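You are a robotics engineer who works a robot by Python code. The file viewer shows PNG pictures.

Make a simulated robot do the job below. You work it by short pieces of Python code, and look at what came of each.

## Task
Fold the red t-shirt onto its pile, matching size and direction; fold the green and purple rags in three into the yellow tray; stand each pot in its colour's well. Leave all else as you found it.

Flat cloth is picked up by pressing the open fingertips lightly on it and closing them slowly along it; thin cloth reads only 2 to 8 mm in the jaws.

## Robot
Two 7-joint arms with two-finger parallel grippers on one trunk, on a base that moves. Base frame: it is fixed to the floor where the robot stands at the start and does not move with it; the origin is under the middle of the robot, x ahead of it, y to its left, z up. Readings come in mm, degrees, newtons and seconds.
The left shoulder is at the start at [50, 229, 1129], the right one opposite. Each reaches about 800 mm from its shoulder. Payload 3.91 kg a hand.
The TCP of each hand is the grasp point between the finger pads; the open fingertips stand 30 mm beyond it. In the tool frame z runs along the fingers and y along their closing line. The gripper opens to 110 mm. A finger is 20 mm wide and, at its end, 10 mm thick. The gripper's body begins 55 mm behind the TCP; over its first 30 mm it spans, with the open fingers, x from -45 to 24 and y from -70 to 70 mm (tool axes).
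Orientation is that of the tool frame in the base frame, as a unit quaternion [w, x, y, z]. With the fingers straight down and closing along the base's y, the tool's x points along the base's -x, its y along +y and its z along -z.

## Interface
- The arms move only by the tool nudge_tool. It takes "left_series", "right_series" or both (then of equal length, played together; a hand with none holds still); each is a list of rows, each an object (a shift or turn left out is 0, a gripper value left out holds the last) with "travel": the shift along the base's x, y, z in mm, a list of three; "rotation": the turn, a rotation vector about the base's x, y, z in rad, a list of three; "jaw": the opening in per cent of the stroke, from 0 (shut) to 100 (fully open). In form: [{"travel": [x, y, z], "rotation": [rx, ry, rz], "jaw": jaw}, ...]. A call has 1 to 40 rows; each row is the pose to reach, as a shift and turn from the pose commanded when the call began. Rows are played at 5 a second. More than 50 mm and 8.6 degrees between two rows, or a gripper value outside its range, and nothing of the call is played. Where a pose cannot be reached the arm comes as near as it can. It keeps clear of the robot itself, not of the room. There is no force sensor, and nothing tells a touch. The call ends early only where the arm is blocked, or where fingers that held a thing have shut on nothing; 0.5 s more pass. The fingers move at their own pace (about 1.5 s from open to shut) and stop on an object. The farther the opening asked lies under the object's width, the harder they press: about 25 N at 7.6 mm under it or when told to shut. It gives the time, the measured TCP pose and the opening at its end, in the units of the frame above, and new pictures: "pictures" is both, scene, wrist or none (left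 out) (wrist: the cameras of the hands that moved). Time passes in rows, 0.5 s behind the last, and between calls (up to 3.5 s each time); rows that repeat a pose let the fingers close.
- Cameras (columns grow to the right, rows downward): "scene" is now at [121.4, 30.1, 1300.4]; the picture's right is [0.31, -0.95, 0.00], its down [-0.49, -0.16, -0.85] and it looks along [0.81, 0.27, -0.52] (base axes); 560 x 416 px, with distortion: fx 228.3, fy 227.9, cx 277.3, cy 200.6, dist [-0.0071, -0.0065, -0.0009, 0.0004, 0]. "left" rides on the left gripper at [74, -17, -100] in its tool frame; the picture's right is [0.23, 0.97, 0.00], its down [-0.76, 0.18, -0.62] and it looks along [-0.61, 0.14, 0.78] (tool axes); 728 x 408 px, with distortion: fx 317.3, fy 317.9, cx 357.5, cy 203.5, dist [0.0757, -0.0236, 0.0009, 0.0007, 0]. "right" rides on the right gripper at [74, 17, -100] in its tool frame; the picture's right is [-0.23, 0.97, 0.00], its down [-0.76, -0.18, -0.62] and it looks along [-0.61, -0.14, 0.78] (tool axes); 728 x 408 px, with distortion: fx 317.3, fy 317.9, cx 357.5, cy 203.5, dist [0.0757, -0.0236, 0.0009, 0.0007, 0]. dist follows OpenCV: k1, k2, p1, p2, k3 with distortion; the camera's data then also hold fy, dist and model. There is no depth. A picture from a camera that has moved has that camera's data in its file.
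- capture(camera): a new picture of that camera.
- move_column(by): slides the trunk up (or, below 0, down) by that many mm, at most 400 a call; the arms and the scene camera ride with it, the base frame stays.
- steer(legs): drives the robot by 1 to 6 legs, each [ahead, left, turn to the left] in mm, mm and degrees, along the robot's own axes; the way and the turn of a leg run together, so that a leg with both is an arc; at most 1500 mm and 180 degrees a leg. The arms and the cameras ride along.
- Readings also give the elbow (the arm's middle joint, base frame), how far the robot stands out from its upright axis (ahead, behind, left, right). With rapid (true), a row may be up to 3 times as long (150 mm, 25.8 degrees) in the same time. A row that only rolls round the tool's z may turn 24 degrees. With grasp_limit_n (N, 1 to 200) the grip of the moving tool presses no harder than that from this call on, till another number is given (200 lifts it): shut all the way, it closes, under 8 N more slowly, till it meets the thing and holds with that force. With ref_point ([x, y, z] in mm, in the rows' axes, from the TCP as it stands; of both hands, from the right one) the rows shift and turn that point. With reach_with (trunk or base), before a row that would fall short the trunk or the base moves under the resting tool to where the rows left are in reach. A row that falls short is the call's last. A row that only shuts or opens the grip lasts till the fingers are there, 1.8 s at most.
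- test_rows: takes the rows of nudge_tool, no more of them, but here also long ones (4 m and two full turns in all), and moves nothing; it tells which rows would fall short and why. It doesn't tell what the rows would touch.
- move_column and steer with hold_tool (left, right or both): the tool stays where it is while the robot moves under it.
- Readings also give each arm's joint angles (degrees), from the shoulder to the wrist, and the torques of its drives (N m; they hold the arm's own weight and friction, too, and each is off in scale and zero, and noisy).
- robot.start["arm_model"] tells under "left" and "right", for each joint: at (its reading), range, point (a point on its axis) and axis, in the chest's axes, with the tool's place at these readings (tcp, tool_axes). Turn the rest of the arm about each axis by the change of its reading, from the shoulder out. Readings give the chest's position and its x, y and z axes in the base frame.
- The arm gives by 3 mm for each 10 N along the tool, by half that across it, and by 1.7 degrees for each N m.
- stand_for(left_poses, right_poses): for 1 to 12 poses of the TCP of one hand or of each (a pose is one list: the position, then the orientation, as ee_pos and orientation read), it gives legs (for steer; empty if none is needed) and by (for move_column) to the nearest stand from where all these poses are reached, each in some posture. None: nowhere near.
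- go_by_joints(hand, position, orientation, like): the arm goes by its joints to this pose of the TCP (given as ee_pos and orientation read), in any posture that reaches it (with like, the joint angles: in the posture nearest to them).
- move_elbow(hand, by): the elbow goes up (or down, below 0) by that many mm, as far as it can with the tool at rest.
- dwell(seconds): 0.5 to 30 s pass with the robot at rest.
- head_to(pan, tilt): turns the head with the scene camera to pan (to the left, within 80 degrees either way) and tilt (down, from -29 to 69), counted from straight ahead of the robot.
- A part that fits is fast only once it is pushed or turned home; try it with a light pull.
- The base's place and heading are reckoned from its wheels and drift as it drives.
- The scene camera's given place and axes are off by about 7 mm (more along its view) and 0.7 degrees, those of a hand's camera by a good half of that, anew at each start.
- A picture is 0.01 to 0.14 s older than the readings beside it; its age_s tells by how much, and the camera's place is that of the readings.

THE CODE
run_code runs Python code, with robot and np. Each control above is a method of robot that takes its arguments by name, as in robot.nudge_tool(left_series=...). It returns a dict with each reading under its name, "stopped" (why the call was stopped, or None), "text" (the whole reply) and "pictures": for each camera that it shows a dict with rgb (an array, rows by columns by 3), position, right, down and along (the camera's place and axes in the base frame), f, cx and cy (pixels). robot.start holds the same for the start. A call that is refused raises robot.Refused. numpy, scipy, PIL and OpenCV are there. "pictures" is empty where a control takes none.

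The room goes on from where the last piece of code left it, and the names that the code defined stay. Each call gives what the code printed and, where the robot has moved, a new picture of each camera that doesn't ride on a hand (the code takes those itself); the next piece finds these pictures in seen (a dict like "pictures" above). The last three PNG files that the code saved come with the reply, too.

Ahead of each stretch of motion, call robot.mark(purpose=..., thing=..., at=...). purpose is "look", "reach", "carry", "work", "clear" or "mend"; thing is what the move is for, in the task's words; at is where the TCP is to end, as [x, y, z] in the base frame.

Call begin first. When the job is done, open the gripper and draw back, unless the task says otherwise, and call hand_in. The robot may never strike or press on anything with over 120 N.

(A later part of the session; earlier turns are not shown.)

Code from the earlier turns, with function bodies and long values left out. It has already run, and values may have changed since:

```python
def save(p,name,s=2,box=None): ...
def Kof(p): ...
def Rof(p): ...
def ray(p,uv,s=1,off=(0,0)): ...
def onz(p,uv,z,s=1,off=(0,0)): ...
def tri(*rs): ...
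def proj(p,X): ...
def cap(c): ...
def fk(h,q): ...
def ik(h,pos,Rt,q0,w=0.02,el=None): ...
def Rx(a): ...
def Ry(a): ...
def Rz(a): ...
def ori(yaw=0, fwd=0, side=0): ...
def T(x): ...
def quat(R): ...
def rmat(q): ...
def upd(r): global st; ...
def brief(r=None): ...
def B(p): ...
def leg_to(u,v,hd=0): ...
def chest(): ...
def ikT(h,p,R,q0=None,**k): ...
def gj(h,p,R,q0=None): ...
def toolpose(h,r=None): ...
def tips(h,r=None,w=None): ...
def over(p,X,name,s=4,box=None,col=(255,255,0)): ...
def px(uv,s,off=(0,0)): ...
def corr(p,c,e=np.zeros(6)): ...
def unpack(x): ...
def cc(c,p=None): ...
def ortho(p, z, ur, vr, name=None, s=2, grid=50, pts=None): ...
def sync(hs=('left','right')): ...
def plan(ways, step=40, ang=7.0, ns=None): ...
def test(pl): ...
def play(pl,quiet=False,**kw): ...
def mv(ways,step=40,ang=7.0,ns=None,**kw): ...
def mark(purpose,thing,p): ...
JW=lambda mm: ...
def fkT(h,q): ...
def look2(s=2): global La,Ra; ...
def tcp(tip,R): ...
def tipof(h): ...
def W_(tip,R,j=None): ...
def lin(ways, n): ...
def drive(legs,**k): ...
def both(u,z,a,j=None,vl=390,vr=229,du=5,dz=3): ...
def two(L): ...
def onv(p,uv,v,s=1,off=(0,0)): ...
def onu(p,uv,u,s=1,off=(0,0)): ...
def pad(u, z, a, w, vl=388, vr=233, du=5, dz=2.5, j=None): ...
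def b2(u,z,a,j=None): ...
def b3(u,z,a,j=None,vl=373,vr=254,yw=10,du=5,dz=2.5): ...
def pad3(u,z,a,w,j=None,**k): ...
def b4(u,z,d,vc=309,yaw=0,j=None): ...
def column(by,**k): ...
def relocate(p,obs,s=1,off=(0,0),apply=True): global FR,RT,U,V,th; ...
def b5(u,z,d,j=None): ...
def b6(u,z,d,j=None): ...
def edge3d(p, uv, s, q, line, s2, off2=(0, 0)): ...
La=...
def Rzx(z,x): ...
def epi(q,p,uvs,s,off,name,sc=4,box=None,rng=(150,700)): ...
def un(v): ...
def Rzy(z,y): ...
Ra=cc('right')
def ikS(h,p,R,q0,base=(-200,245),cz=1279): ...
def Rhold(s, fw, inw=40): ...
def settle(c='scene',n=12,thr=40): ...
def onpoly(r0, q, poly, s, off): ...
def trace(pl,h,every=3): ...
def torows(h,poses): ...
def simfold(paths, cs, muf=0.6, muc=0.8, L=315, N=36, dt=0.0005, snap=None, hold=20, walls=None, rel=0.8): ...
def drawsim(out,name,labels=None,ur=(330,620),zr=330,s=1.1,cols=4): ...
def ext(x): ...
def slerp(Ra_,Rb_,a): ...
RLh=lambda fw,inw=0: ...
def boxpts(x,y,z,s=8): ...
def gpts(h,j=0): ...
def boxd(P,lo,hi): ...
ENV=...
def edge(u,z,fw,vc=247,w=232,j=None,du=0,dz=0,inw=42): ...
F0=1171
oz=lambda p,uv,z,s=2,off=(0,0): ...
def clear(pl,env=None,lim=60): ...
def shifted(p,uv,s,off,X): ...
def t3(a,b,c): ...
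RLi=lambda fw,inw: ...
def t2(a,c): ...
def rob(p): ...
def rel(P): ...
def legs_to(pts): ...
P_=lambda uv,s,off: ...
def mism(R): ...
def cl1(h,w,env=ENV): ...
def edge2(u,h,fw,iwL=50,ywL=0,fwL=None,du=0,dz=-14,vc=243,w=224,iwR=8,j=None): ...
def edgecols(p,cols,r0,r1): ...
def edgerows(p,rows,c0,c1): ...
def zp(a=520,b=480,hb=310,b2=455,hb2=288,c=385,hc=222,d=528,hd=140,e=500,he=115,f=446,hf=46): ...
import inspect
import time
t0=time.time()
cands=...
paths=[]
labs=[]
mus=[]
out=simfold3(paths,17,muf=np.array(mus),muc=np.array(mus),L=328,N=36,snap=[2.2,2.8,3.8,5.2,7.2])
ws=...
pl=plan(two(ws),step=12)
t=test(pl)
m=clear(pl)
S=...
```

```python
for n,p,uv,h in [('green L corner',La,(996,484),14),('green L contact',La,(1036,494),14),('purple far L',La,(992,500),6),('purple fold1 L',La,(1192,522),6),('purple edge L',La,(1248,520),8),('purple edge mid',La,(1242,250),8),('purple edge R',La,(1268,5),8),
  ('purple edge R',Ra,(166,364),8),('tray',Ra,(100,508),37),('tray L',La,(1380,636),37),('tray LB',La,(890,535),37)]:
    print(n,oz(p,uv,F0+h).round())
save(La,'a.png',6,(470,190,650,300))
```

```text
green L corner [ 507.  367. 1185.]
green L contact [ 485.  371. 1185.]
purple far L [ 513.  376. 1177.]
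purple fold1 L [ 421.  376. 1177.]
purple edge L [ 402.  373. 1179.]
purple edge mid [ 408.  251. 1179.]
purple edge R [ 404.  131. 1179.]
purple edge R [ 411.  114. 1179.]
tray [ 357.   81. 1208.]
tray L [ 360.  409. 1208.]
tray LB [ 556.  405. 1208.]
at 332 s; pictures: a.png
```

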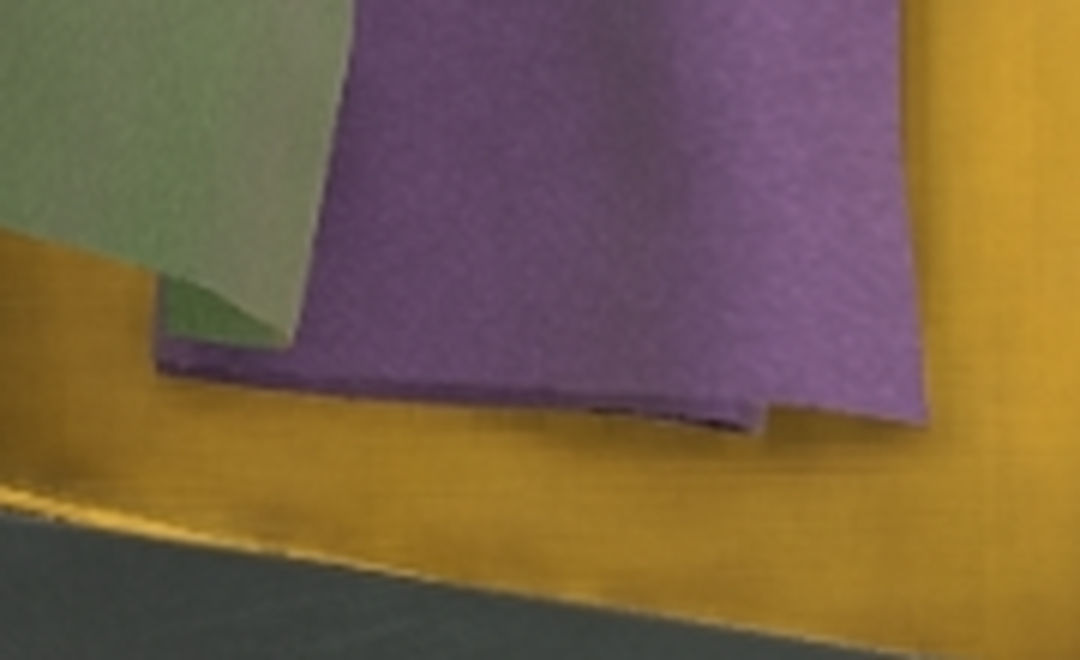

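```python
ws=[edge2(398,256,59,46,vc=245,dz=-17),edge2(379,221,56,46,vc=245,dz=-17)]
pl=plan(two(ws),step=18)
t=test(pl);m=clear(pl)
if 'every row' in t['text'] and m>10:
    mark('work','green rag',ws[-1][1][0])
    play(pl)
    S=cc('scene');save(S,'s.png',4,(170,110,390,240));look2()
```

```text
6 rows: every row is in reach
left {}
right {}
t 333.3 stopped None base [246.2, 15.4, 8.8] chest [247.2, 17.6, 1279.8] out [590.0, 300.0, 530.0, 460.0]
  left T [ 361.4  379.2 1386.9] w 1.8 q [107.6  51.9 -80.5  96.6 -71.2  44.6 -68.3] el [  51.   707.7 1345.1] tq [16.5 -1.9  7.8 -1.6  0.1 -0.9  0. ]
  right T [ 353.8  129.5 1408.9] w 2.0 q [ 112.4   36.5  -73.8  101.  -113.2   83.5  -29.4] el [ 101.4 -150.9 1383.9] tq [13.3  0.1  5.  -1.6 -0.8 -0.5 -0. ]
  err {'left': array([-0.3,  0.6,  0.2]), 'right': array([-0.5,  0.7,  0.3])}
at 334 s; pictures: scene, s.png, a.png, b.png
```

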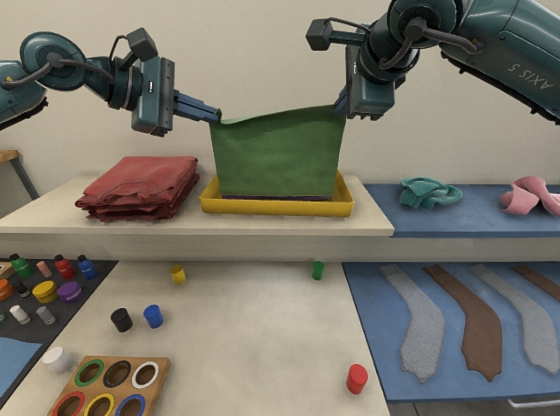

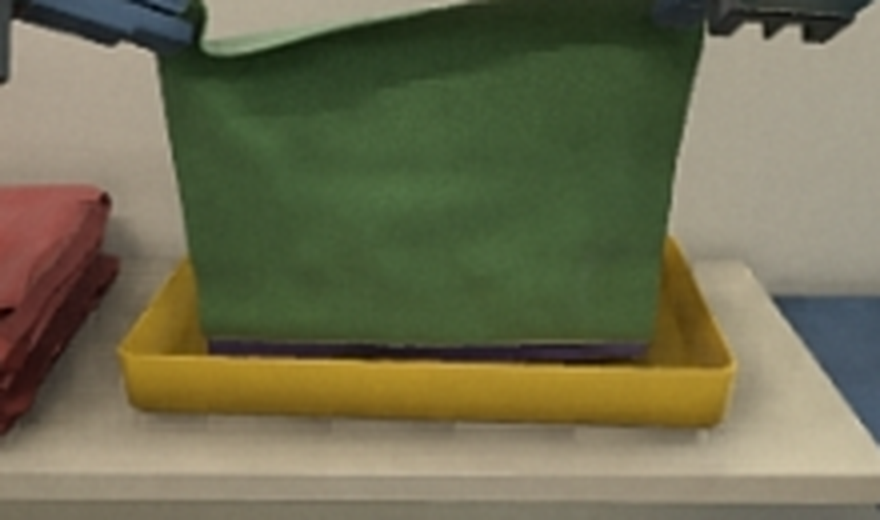

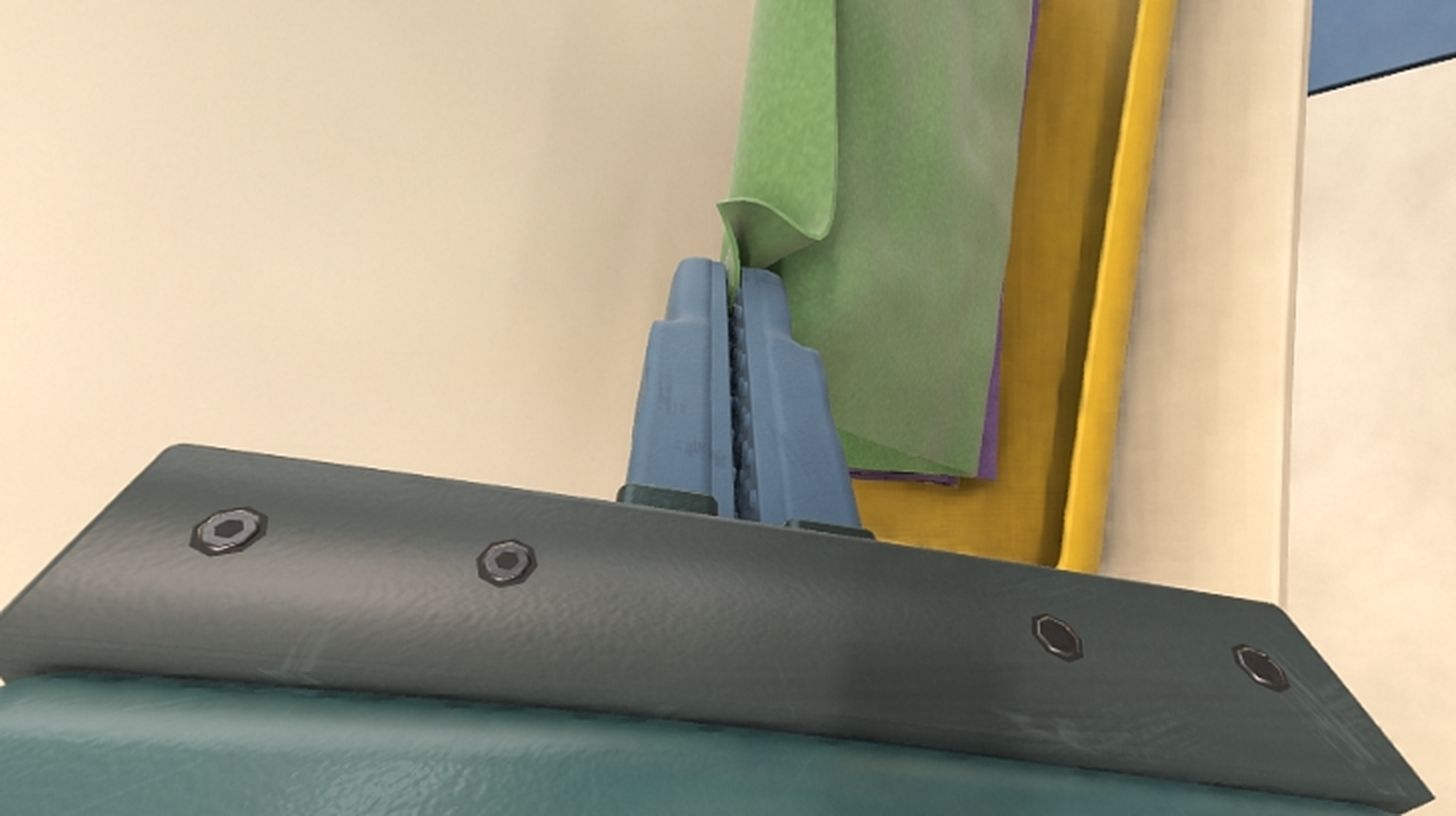

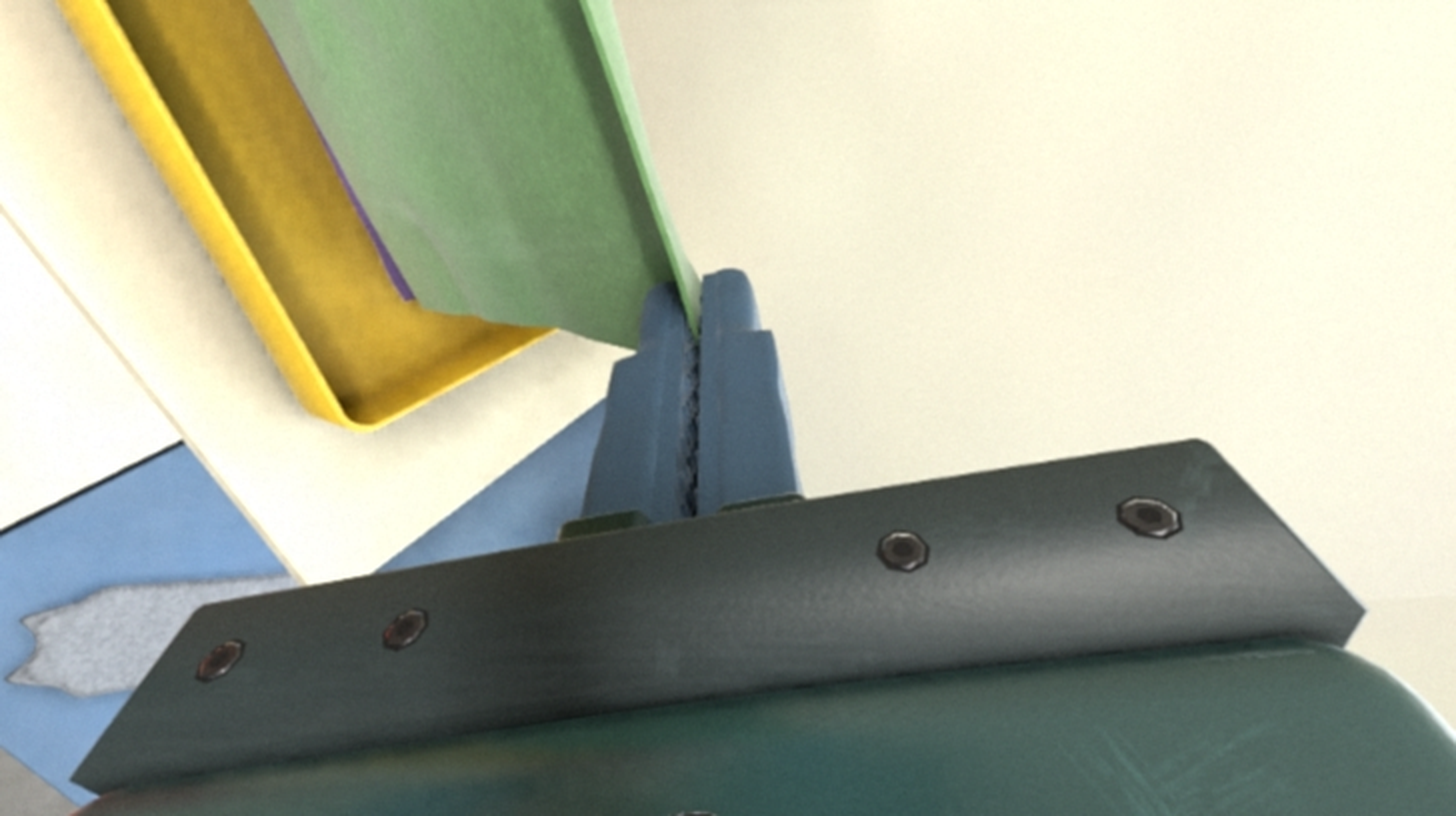

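```python
ws=[edge2(448,178,55,46,vc=245,dz=-17),edge2(518,136,55,46,vc=245,dz=-16)]
pl=plan(two(ws),step=22)
t=test(pl);m=clear(pl)
if 'every row' in t['text'] and m>10:
    mark('work','green rag',ws[-1][1][0])
    play(pl)
    S=cc('scene');save(S,'s.png',4,(170,110,390,240));look2()
```

```text
8 rows: every row is in reach
left {'rimL': (51, 8), 'pile': (24, 8), 'wall': (59, 8)}
right {}
t 336.2 stopped None base [246.2, 15.4, 8.8] chest [247.1, 17.6, 1279.2] out [720.0, 300.0, 450.0, 420.0]
  left T [ 501.   378.3 1303.4] w 1.8 q [ 94.2  33.1 -77.3  60.7 -61.4  45.3 -98. ] el [ 125.1  629.1 1304. ] tq [21.9  0.6  6.8  0.4  0.3 -0.9  0.1]
  right T [ 492.6  129.9 1323.8] w 2.0 q [ 101.1   27.   -79.1   75.1 -120.7   65.   -41.1] el [ 141.8 -104.1 1337.9] tq [17.2  0.7  5.6  0.1 -0.7 -0.5 -0. ]
  err {'left': array([ 0.1, -0.3,  0.4]), 'right': array([-1.1,  1. , -0.2])}
at 336 s; pictures: scene, s.png, a.png, b.png
```

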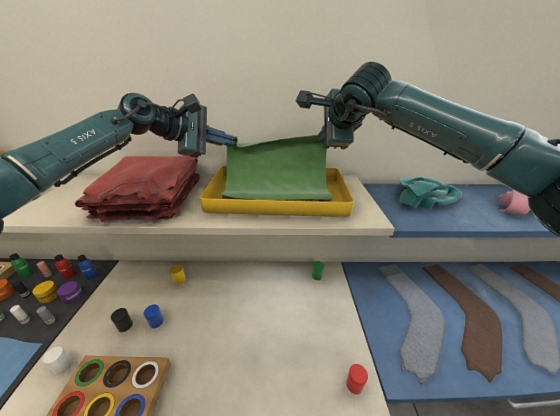

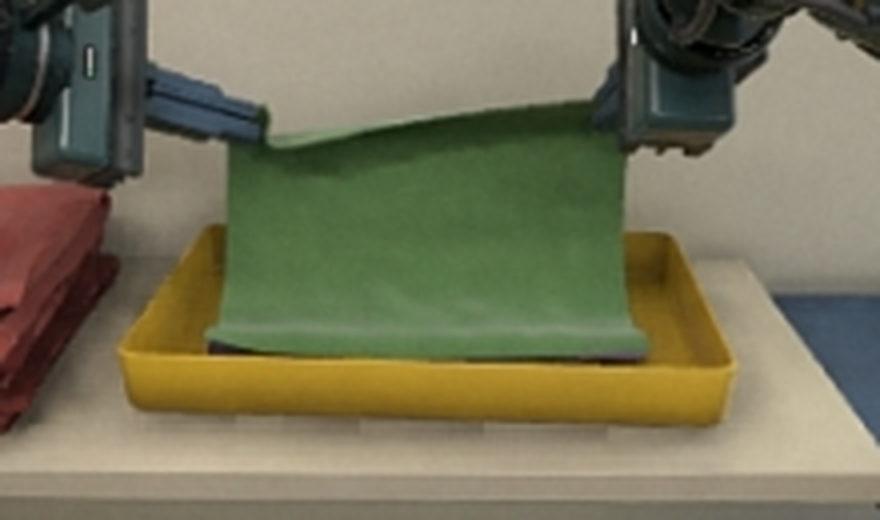

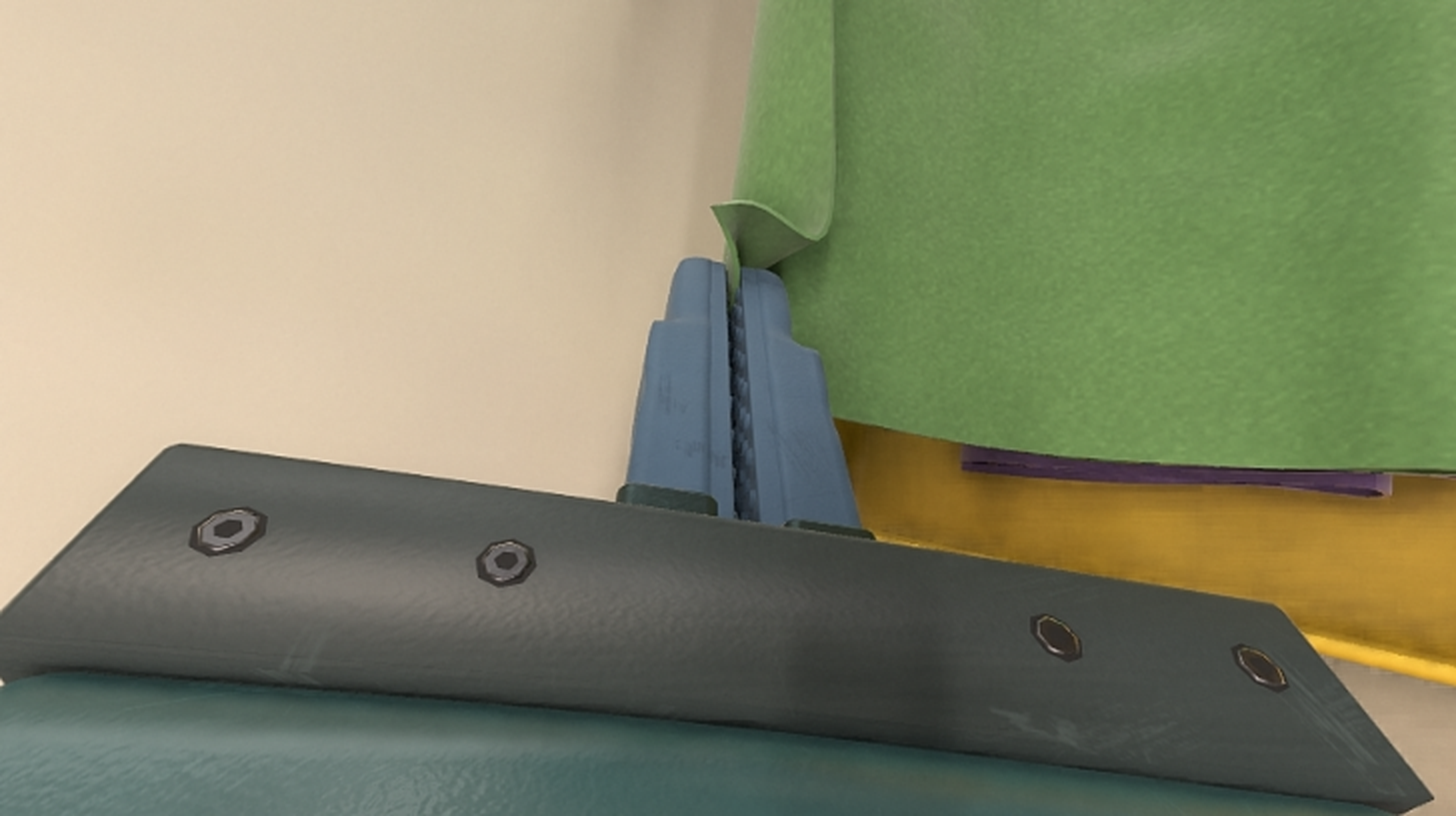

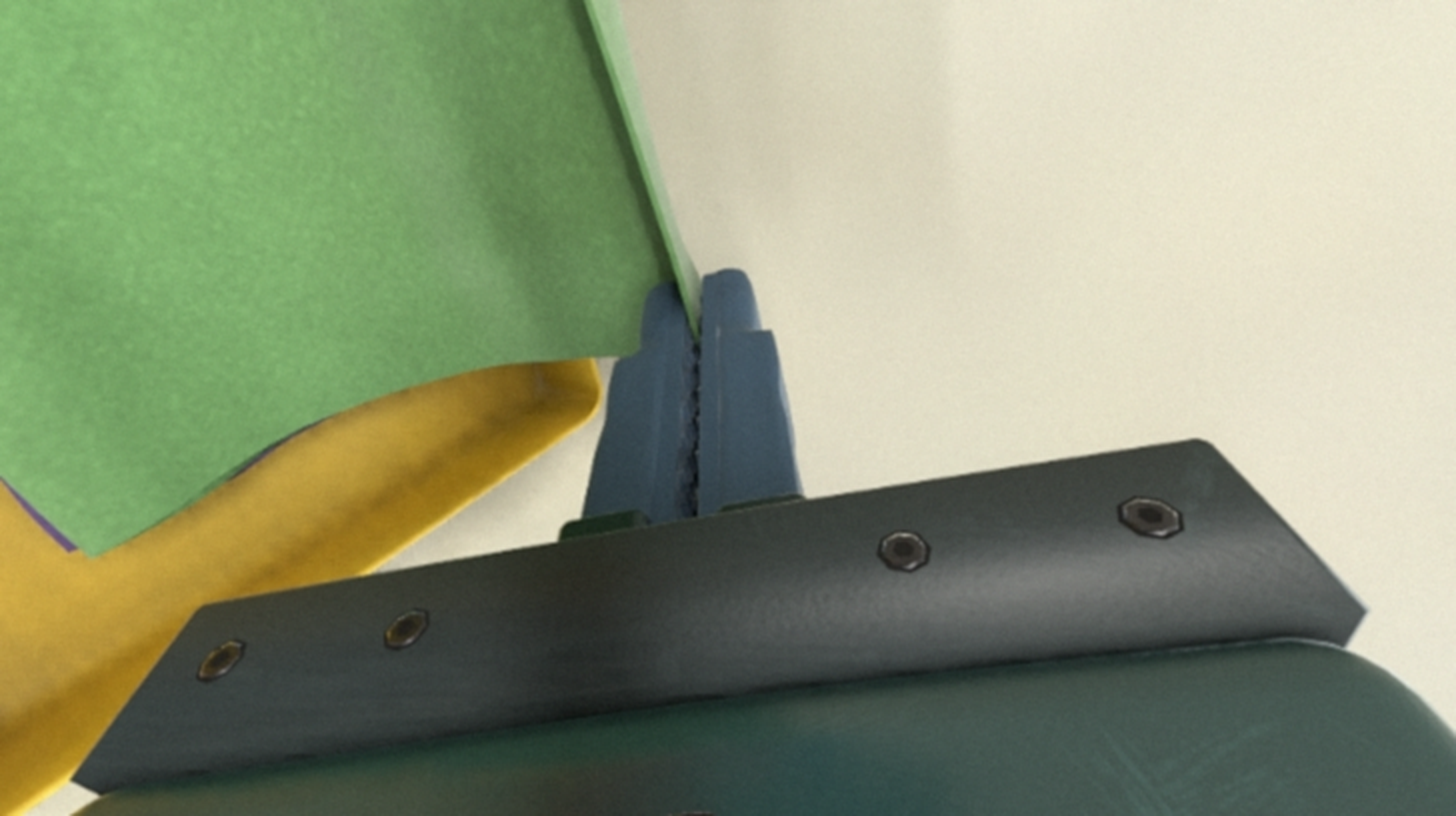

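```python
for h in (10,16,22): print(h,'fold1 R',oz(Ra,(94,556),F0+h).round(),'fold1 R further',oz(Ra,(0,476),F0+h).round())
for uv in [(208,335),(260,352),(420,358),(560,355),(648,345)]:
    print(uv,oz(S,uv,F0+14,s=4,off=(170,110)).round())
def zp2(e=486,he=110,f=432,hf=45,e2=None):
    P=[(0,516,340,24),(0.6,516,340,24),(1.2,516,314,24),(1.8,490,311,25),(2.6,453,311,26),(3.2,426,292,28),(3.8,398,256,31),(4.4,379,221,34),(5.2,448,178,35),(6.0,518,136,35),(6.3,518,136,35),(7.0,e,he,42),(8.2,f,hf,56),(8.5,f,hf,56)]
    return P
cands=[dict(f=f,hf=hf,e=e,he=he) for (e,he) in((488,110),(495,105)) for f,hf in((430,45),(438,45),(446,45))]
paths=[];labs=[];mus=[]
for mu in (0.6,0.9):
  for c in cands:
    paths.append(zp2(**c));labs.append(f"mu{mu} {list(c.values())}");mus.append(mu)
out=simfold3(paths,17,muf=np.array(mus),muc=np.array(mus),L=328,N=36,snap=[3.2,4.4,6.2,7.0,8.4])
for k in range(len(paths)):
    print(labs[k],[int(out[t][k][-1].real) for t in out],ext(out[6.2][k]),ext(out[8.4][k]),ext(list(out.values())[-1][k]))
drawsim(out,'sim.png',labs)
```

```text
10 fold1 R [ 410.  109. 1181.] fold1 R further [ 408.  136. 1181.]
16 fold1 R [ 410.  111. 1187.] fold1 R further [ 408.  137. 1187.]
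22 fold1 R [ 410.  113. 1193.] fold1 R further [ 408.  139. 1193.]
(208, 335) [ 431.  386. 1185.]
(260, 352) [ 410.  350. 1185.]
(420, 358) [ 404.  253. 1185.]
(560, 355) [ 409.  169. 1185.]
(648, 345) [ 423.  114. 1185.]
mu0.6 [430, 45, 488, 110] [513, 508, 511, 513, 515, 520] ([512, 421, 520, 503], 146) ([515, 426, 519, 420], 60) ([520, 440, 545, 430], 26)
mu0.6 [438, 45, 488, 110] [513, 508, 511, 513, 515, 519] ([512, 421, 520, 503], 146) ([515, 428, 526, 428], 60) ([520, 439, 553, 448], 28)
mu0.6 [446, 45, 488, 110] [513, 508, 511, 513, 514, 519] ([512, 421, 520, 503], 146) ([515, 430, 532, 436], 60) ([520, 439, 554, 451], 27)
mu0.6 [430, 45, 495, 105] [513, 508, 511, 513, 515, 520] ([512, 421, 520, 503], 146) ([516, 427, 522, 420], 60) ([520, 440, 547, 433], 26)
mu0.6 [438, 45, 495, 105] [513, 508, 511, 513, 514, 520] ([512, 421, 520, 503], 146) ([515, 430, 528, 428], 60) ([520, 440, 551, 441], 28)
mu0.6 [446, 45, 495, 105] [513, 508, 511, 513, 515, 521] ([512, 421, 520, 503], 146) ([515, 432, 534, 436], 60) ([521, 441, 558, 452], 27)
mu0.9 [430, 45, 488, 110] [513, 509, 512, 513, 515, 515] ([513, 420, 520, 503], 146) ([516, 421, 513, 420], 60) ([515, 420, 514, 404], 30)
mu0.9 [438, 45, 488, 110] [513, 509, 512, 513, 516, 519] ([513, 420, 520, 503], 146) ([516, 421, 516, 428], 60) ([519, 431, 540, 441], 30)
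mu0.9 [446, 45, 488, 110] [513, 509, 512, 513, 516, 520] ([513, 420, 520, 503], 146) ([516, 423, 523, 436], 60) ([520, 432, 547, 451], 28)
mu0.9 [430, 45, 495, 105] [513, 509, 512, 514, 515, 515] ([513, 420, 520, 503], 146) ([516, 421, 514, 420], 60) ([515, 422, 517, 406], 31)
mu0.9 [438, 45, 495, 105] [513, 509, 512, 514, 516, 520] ([513, 420, 520, 503], 146) ([516, 423, 518, 428], 60) ([520, 433, 544, 443], 29)
mu0.9 [446, 45, 495, 105] [513, 509, 512, 514, 516, 520] ([513, 420, 520, 503], 146) ([516, 424, 523, 436], 60) ([521, 433, 549, 452], 28)
at 336 s; pictures: sim.png
```

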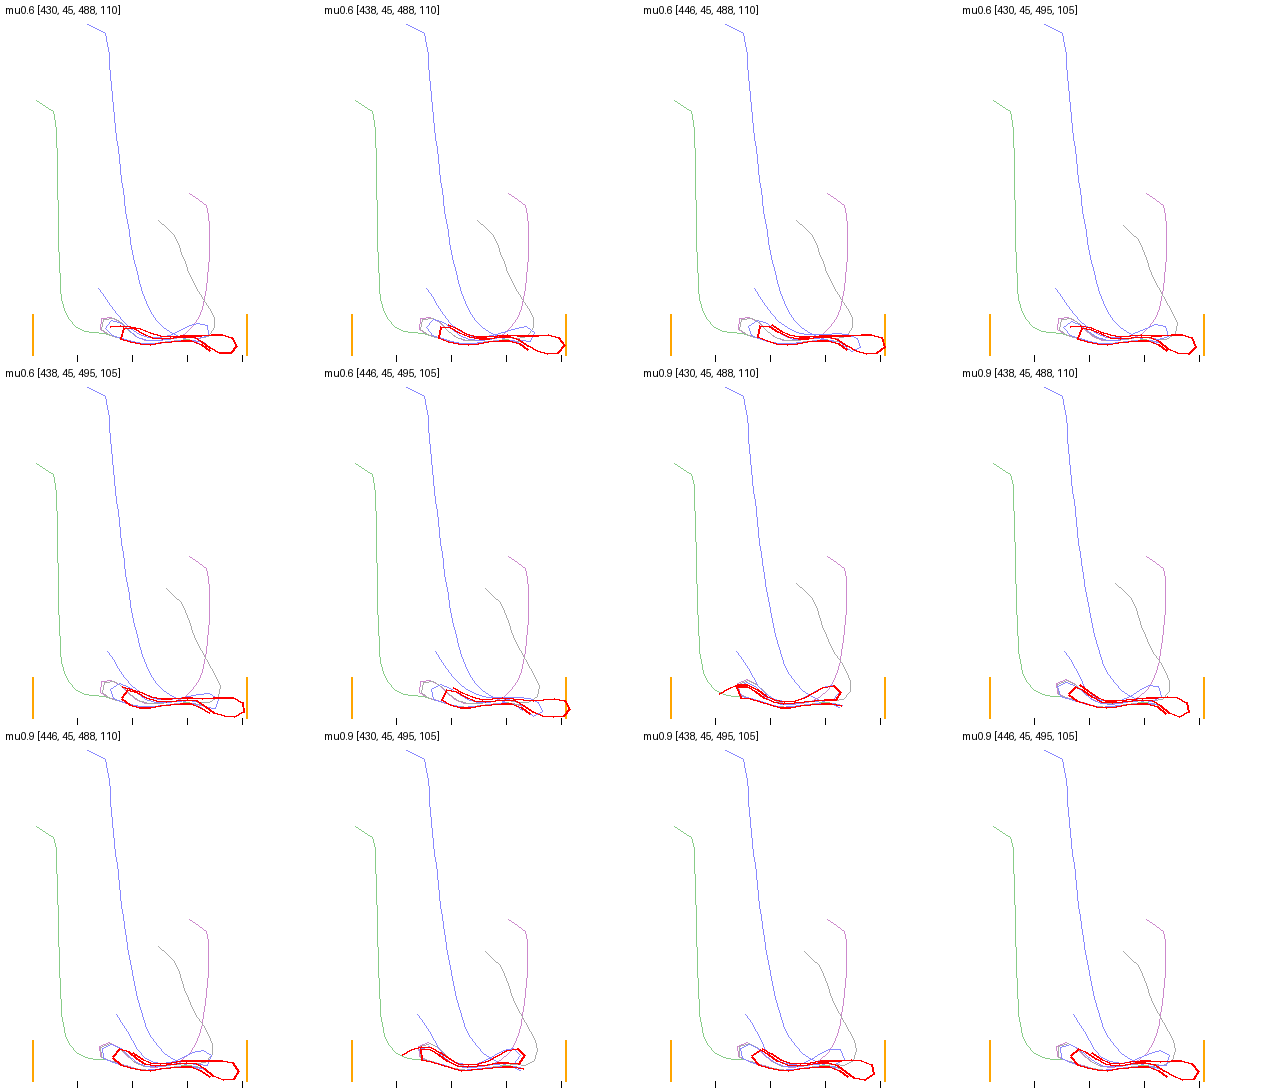

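```python
ws=[edge2(494,113,48,iwL=36,ywL=-15,fwL=46,dz=-12,vc=244,w=222),
    edge2(462,78,41,iwL=20,ywL=-40,fwL=35,dz=-5,vc=242.5,w=219),
    edge2(432,46,34,iwL=10,ywL=-60,fwL=26,dz=0,vc=241.5,w=217)]
pl=plan(two(ws),step=14,ang=6)
t=test(pl);m=clear(pl)
trace(pl,'left',3)
```

```text
11 rows: every row is in reach
left {'rimF': (58, 11), 'rimL': (36, 11), 'pile': (15, 11)}
right {'rimF': (45, 10), 'rimR': (41, 11)}
3 [  97.   30.  -79.   55.  -59.   60. -101.] 0.0 el [ 132.  615. 1317.] wr [ 404.  513. 1396.]
6 [ 100.   25.  -82.   48.  -60.   74. -110.] 0.0 el [ 141.  590. 1332.] wr [ 416.  495. 1410.]
9 [ 101.   22.  -85.   46.  -63.   83. -118.] 0.0 el [ 147.  572. 1339.] wr [ 420.  470. 1413.]
11 [ 102.   20.  -87.   47.  -64.   87. -123.] 0.0 el [ 148.  565. 1342.] wr [ 418.  451. 1412.]
at 336 s; pictures: scene
```

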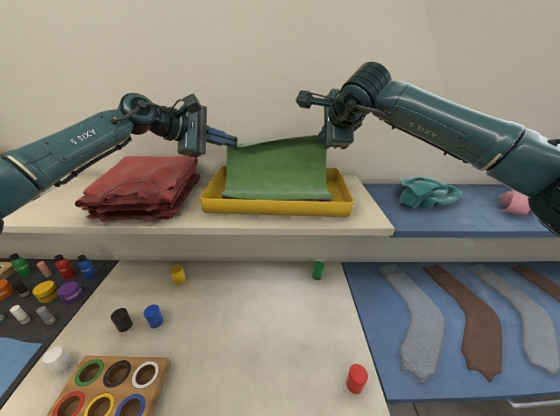

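```python
mark('work','green rag',ws[-1][1][0])
play(pl)
S=cc('scene');save(S,'s.png',4,(170,110,390,240));look2()
```

```text
t 338.9 stopped None base [246.2, 15.3, 8.8] chest [247.2, 17.4, 1279.2] out [670.0, 300.0, 380.0, 440.0]
  left T [ 429.2  363.6 1243.2] w 1.8 q [ 101.7   20.1  -85.7   46.8  -65.3   87.2 -123.4] el [ 148.  565. 1341.] tq [23.   0.2  5.5 -0.5  0.3 -0.3  0. ]
  right T [ 414.3  129.1 1241.2] w 2.0 q [  97.3   31.8  -79.1   86.7 -107.7   79.   -36.7] el [ 134.2 -127.2 1318. ] tq [15.9 -0.8  6.  -0.3 -0.3 -0.3 -0.1]
  err {'left': array([-0.8, -0.2, -0.4]), 'right': array([-1.1,  0.3, -0.4])}
at 339 s; pictures: scene, s.png, a.png, b.png
```

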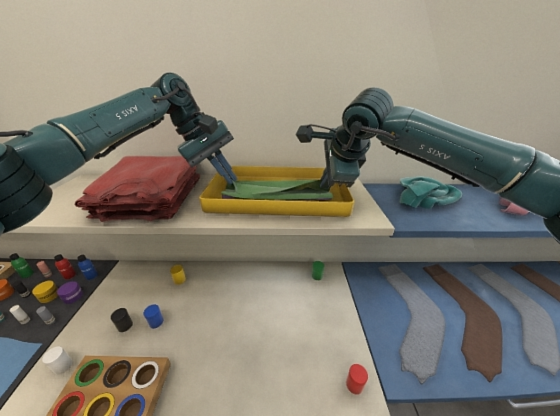

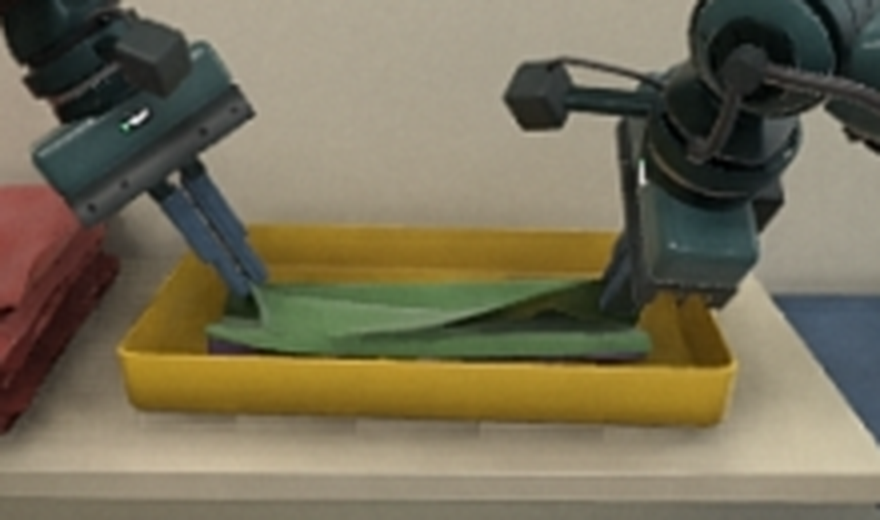

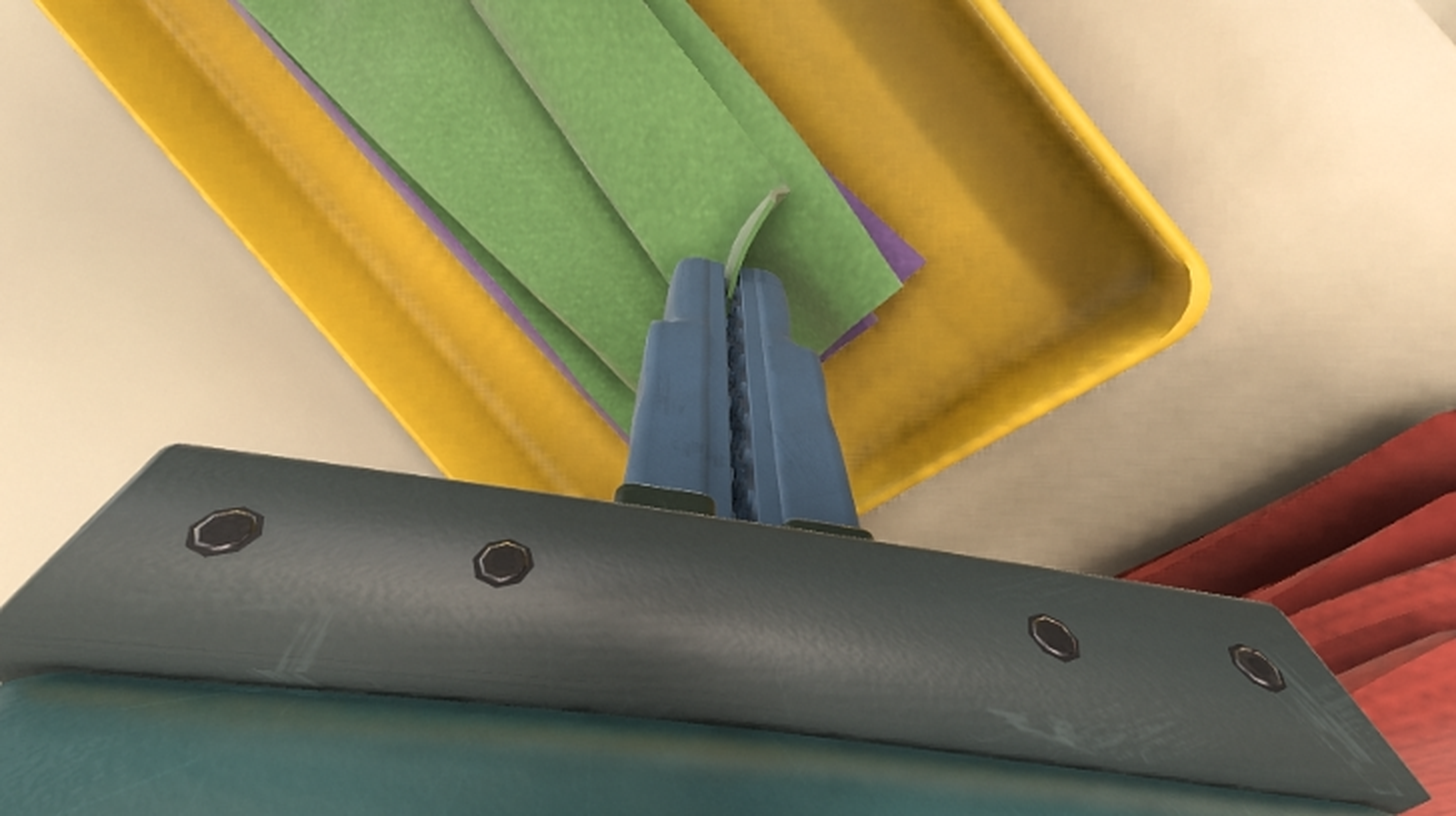

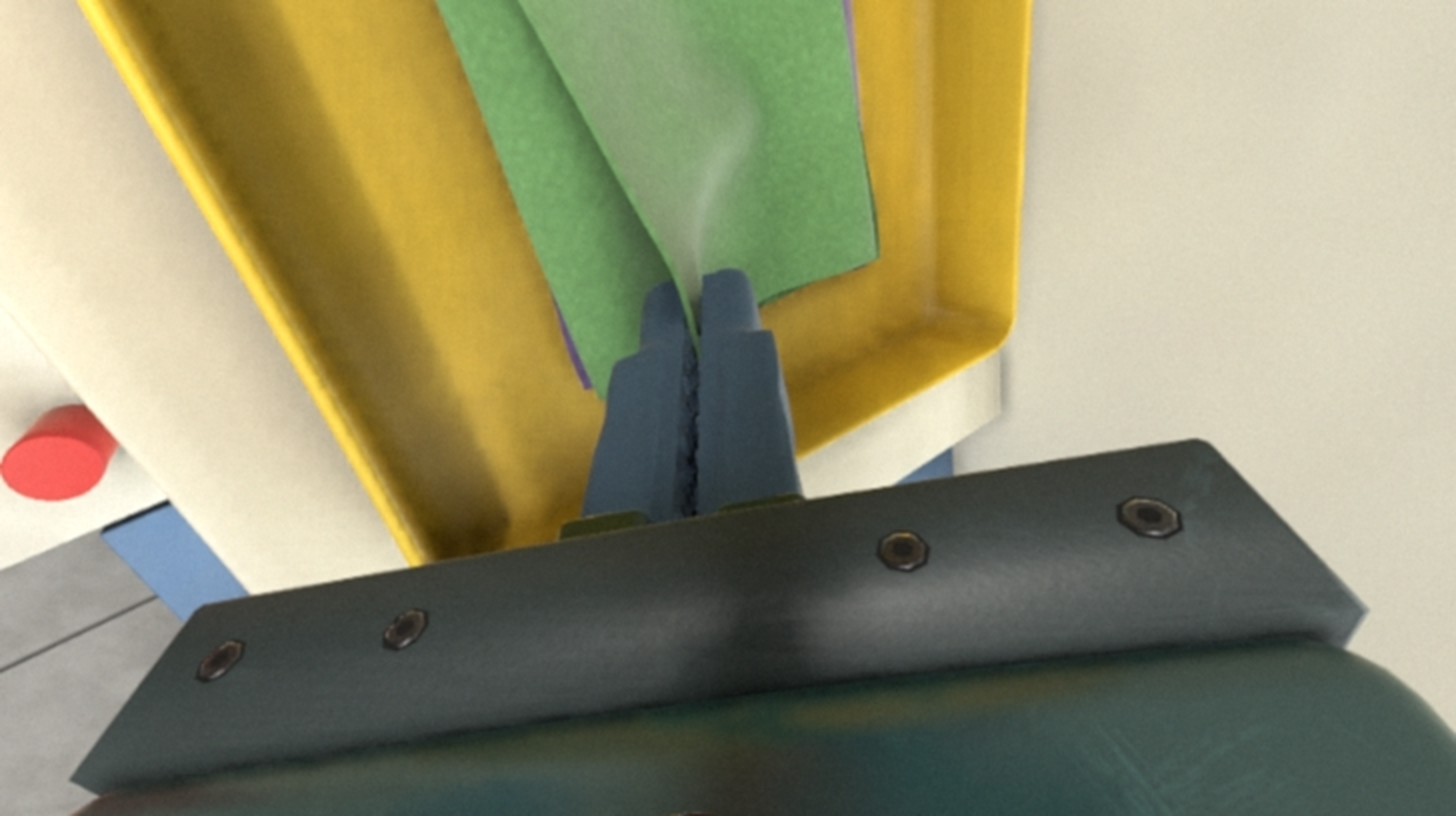

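```python
print('cam L',T(La['position']) if 'position' in La else La.keys())
for n,pts,hs in [('ridge',[(470,0),(560,130),(668,280)],(25,35,45)),('fold2',[(245,10),(400,165),(520,280),(635,385)],(20,28)),('bottom',[(500,290),(628,435)],(14,)),('top edge',[(645,0),(700,70),(760,160)],(26,34)),('fold1',[(690,0),(830,175),(903,287)],(16,22))]:
    for h in hs: print(n,h,[oz(La,p,F0+h)[:2].round().tolist() for p in pts])
for n,pts,hs in [('fold2',[(842,0),(858,120),(878,258)],(18,26)),('top edge',[(520,0),(600,150),(672,275)],(35,45,55)),('fold1',[(438,0),(500,160),(600,395)],(16,22))]:
    for h in hs: print('R',n,h,[oz(Ra,p,F0+h)[:2].round().tolist() for p in pts])
save(S,'s.png',10,(215,165,340,210))
save(La,'a.png',5,(180,0,470,200))
```

```text
cam L [ 370.2  365.4 1347.8]
ridge 25 [[439.0, 250.0], [444.0, 287.0], [449.0, 333.0]]
ridge 35 [[434.0, 258.0], [439.0, 292.0], [444.0, 335.0]]
ridge 45 [[430.0, 265.0], [434.0, 297.0], [439.0, 337.0]]
fold2 20 [[498.0, 184.0], [494.0, 248.0], [490.0, 298.0], [484.0, 346.0]]
fold2 28 [[492.0, 193.0], [488.0, 254.0], [484.0, 302.0], [479.0, 347.0]]
bottom 14 [[503.0, 292.0], [504.0, 355.0]]
top edge 26 [[406.0, 288.0], [407.0, 307.0], [410.0, 331.0]]
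top edge 34 [[404.0, 292.0], [405.0, 310.0], [408.0, 333.0]]
fold1 16 [[401.0, 292.0], [403.0, 344.0], [407.0, 376.0]]
fold1 22 [[400.0, 295.0], [402.0, 345.0], [406.0, 375.0]]
R fold2 18 [[506.0, 185.0], [508.0, 156.0], [511.0, 113.0]]
R fold2 26 [[499.0, 185.0], [501.0, 157.0], [503.0, 117.0]]
R top edge 35 [[416.0, 199.0], [422.0, 171.0], [430.0, 141.0]]
R top edge 45 [[412.0, 198.0], [418.0, 173.0], [426.0, 144.0]]
R top edge 55 [[409.0, 197.0], [414.0, 174.0], [421.0, 148.0]]
R fold1 16 [[406.0, 203.0], [406.0, 173.0], [409.0, 111.0]]
R fold1 22 [[405.0, 202.0], [405.0, 174.0], [407.0, 114.0]]
at 339 s; pictures: s.png, a.png
```

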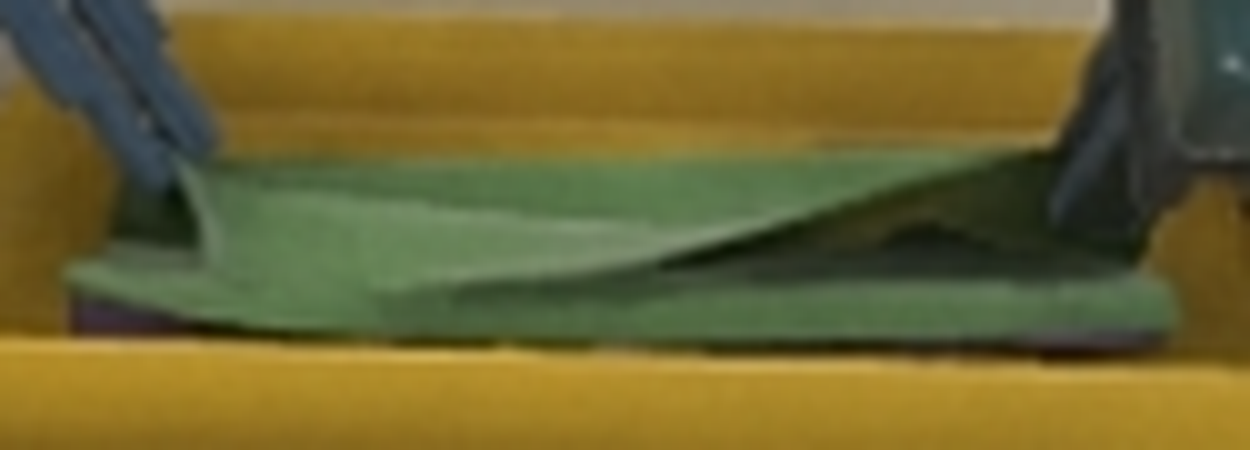

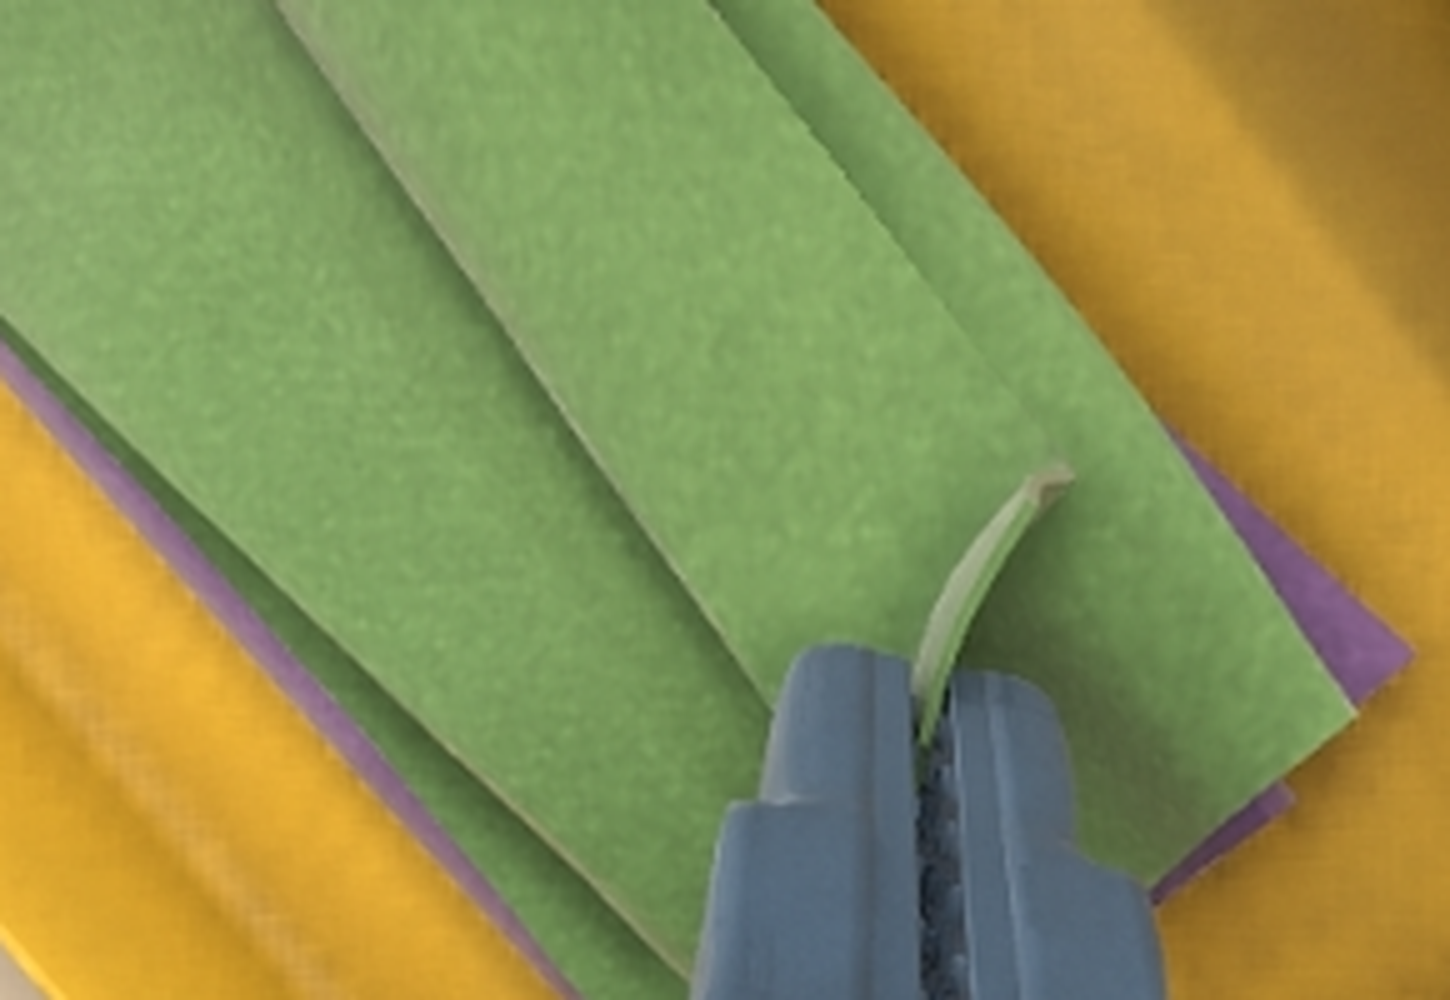

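```python
kw=dict(iwL=10,ywL=-60,fwL=26,dz=0,vc=241.5,w=218)
ws=[edge2(452,80,39,**kw),edge2(494,102,44,**kw),edge2(466,76,39,**kw),edge2(431,44,34,**kw)]
pl=plan(two(ws),step=16,ang=6)
t=test(pl);m=clear(pl)
if 'every row' in t['text'] and m>10:
    mark('mend','green rag',ws[-1][1][0])
    play(pl)
    S=cc('scene');save(S,'s.png',10,(215,165,340,210));look2()
```

```text
12 rows: left hand would fall short: row 4, 5, 6, 7, 8, 9 (row 4: the arm is stretched; short by 10.0 mm and 0.0 degrees; another posture of the arm reaches the last pose; with reach_with the robot looks for a place from which the rows are in reach)
left {'rimF': (56, 12), 'rimL': (35, 12), 'pile': (13, 12), 'wall': (42, 6)}
right {'rimF': (43, 12), 'rimR': (40, 12)}
at 339 s; pictures: scene
```

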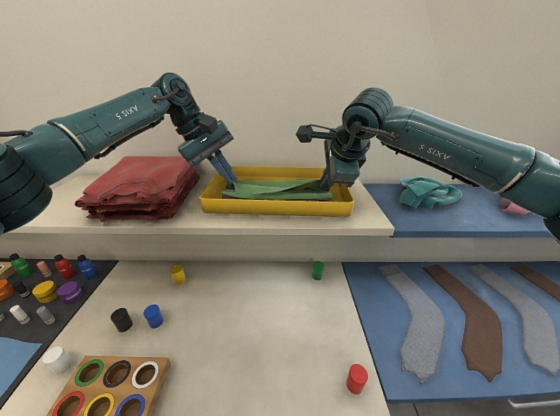

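```python
RLe=Rz(-60)@RLi(26,10)
def e3(u,h,fw,a,du=0,dz=0,vL=350.5,vR=132.5,j=None):
    return (W_([u+du,vL,F0+h+dz],Ry(-a)@RLe,j),W_([u,vR,F0+h],Rhold(1,fw,8),j))
ws=[e3(454,80,40,7),e3(494,102,46,17),e3(466,76,40,9),e3(431,44,34,0)]
pl=plan(two(ws),step=16,ang=6)
t=test(pl);m=clear(pl)
if 'every row' in t['text'] and m>10:
    mark('mend','green rag',ws[-1][1][0])
    play(pl)
    S=cc('scene');save(S,'s.png',10,(215,165,340,210));look2()
```

```text
12 rows: every row is in reach
left {'rimF': (56, 12), 'rimL': (35, 12), 'pile': (13, 12)}
right {'rimF': (43, 12), 'rimR': (40, 12)}
t 341.8 stopped None base [246.2, 15.4, 8.8] chest [246.9, 17.7, 1279.2] out [660.0, 300.0, 380.0, 440.0]
  left T [ 428.   364.5 1242.6] w 1.8 q [ 101.1   20.6  -84.6   47.8  -66.2   87.1 -123.1] el [ 147.3  567.2 1338.1] tq [21.9  0.2  5.8 -0.1  0.4 -0.4  0.1]
  right T [ 413.4  128.7 1239.6] w 2.0 q [  96.9   32.   -78.8   87.2 -108.2   79.1  -36.5] el [ 133.9 -129.4 1315.9] tq [16.1 -0.4  5.9 -0.5 -0.3 -0.3 -0.1]
  err {'left': array([-1. ,  0.2,  1. ]), 'right': array([-1. ,  0.4, -0. ])}
at 342 s; pictures: scene, s.png, a.png, b.png
```

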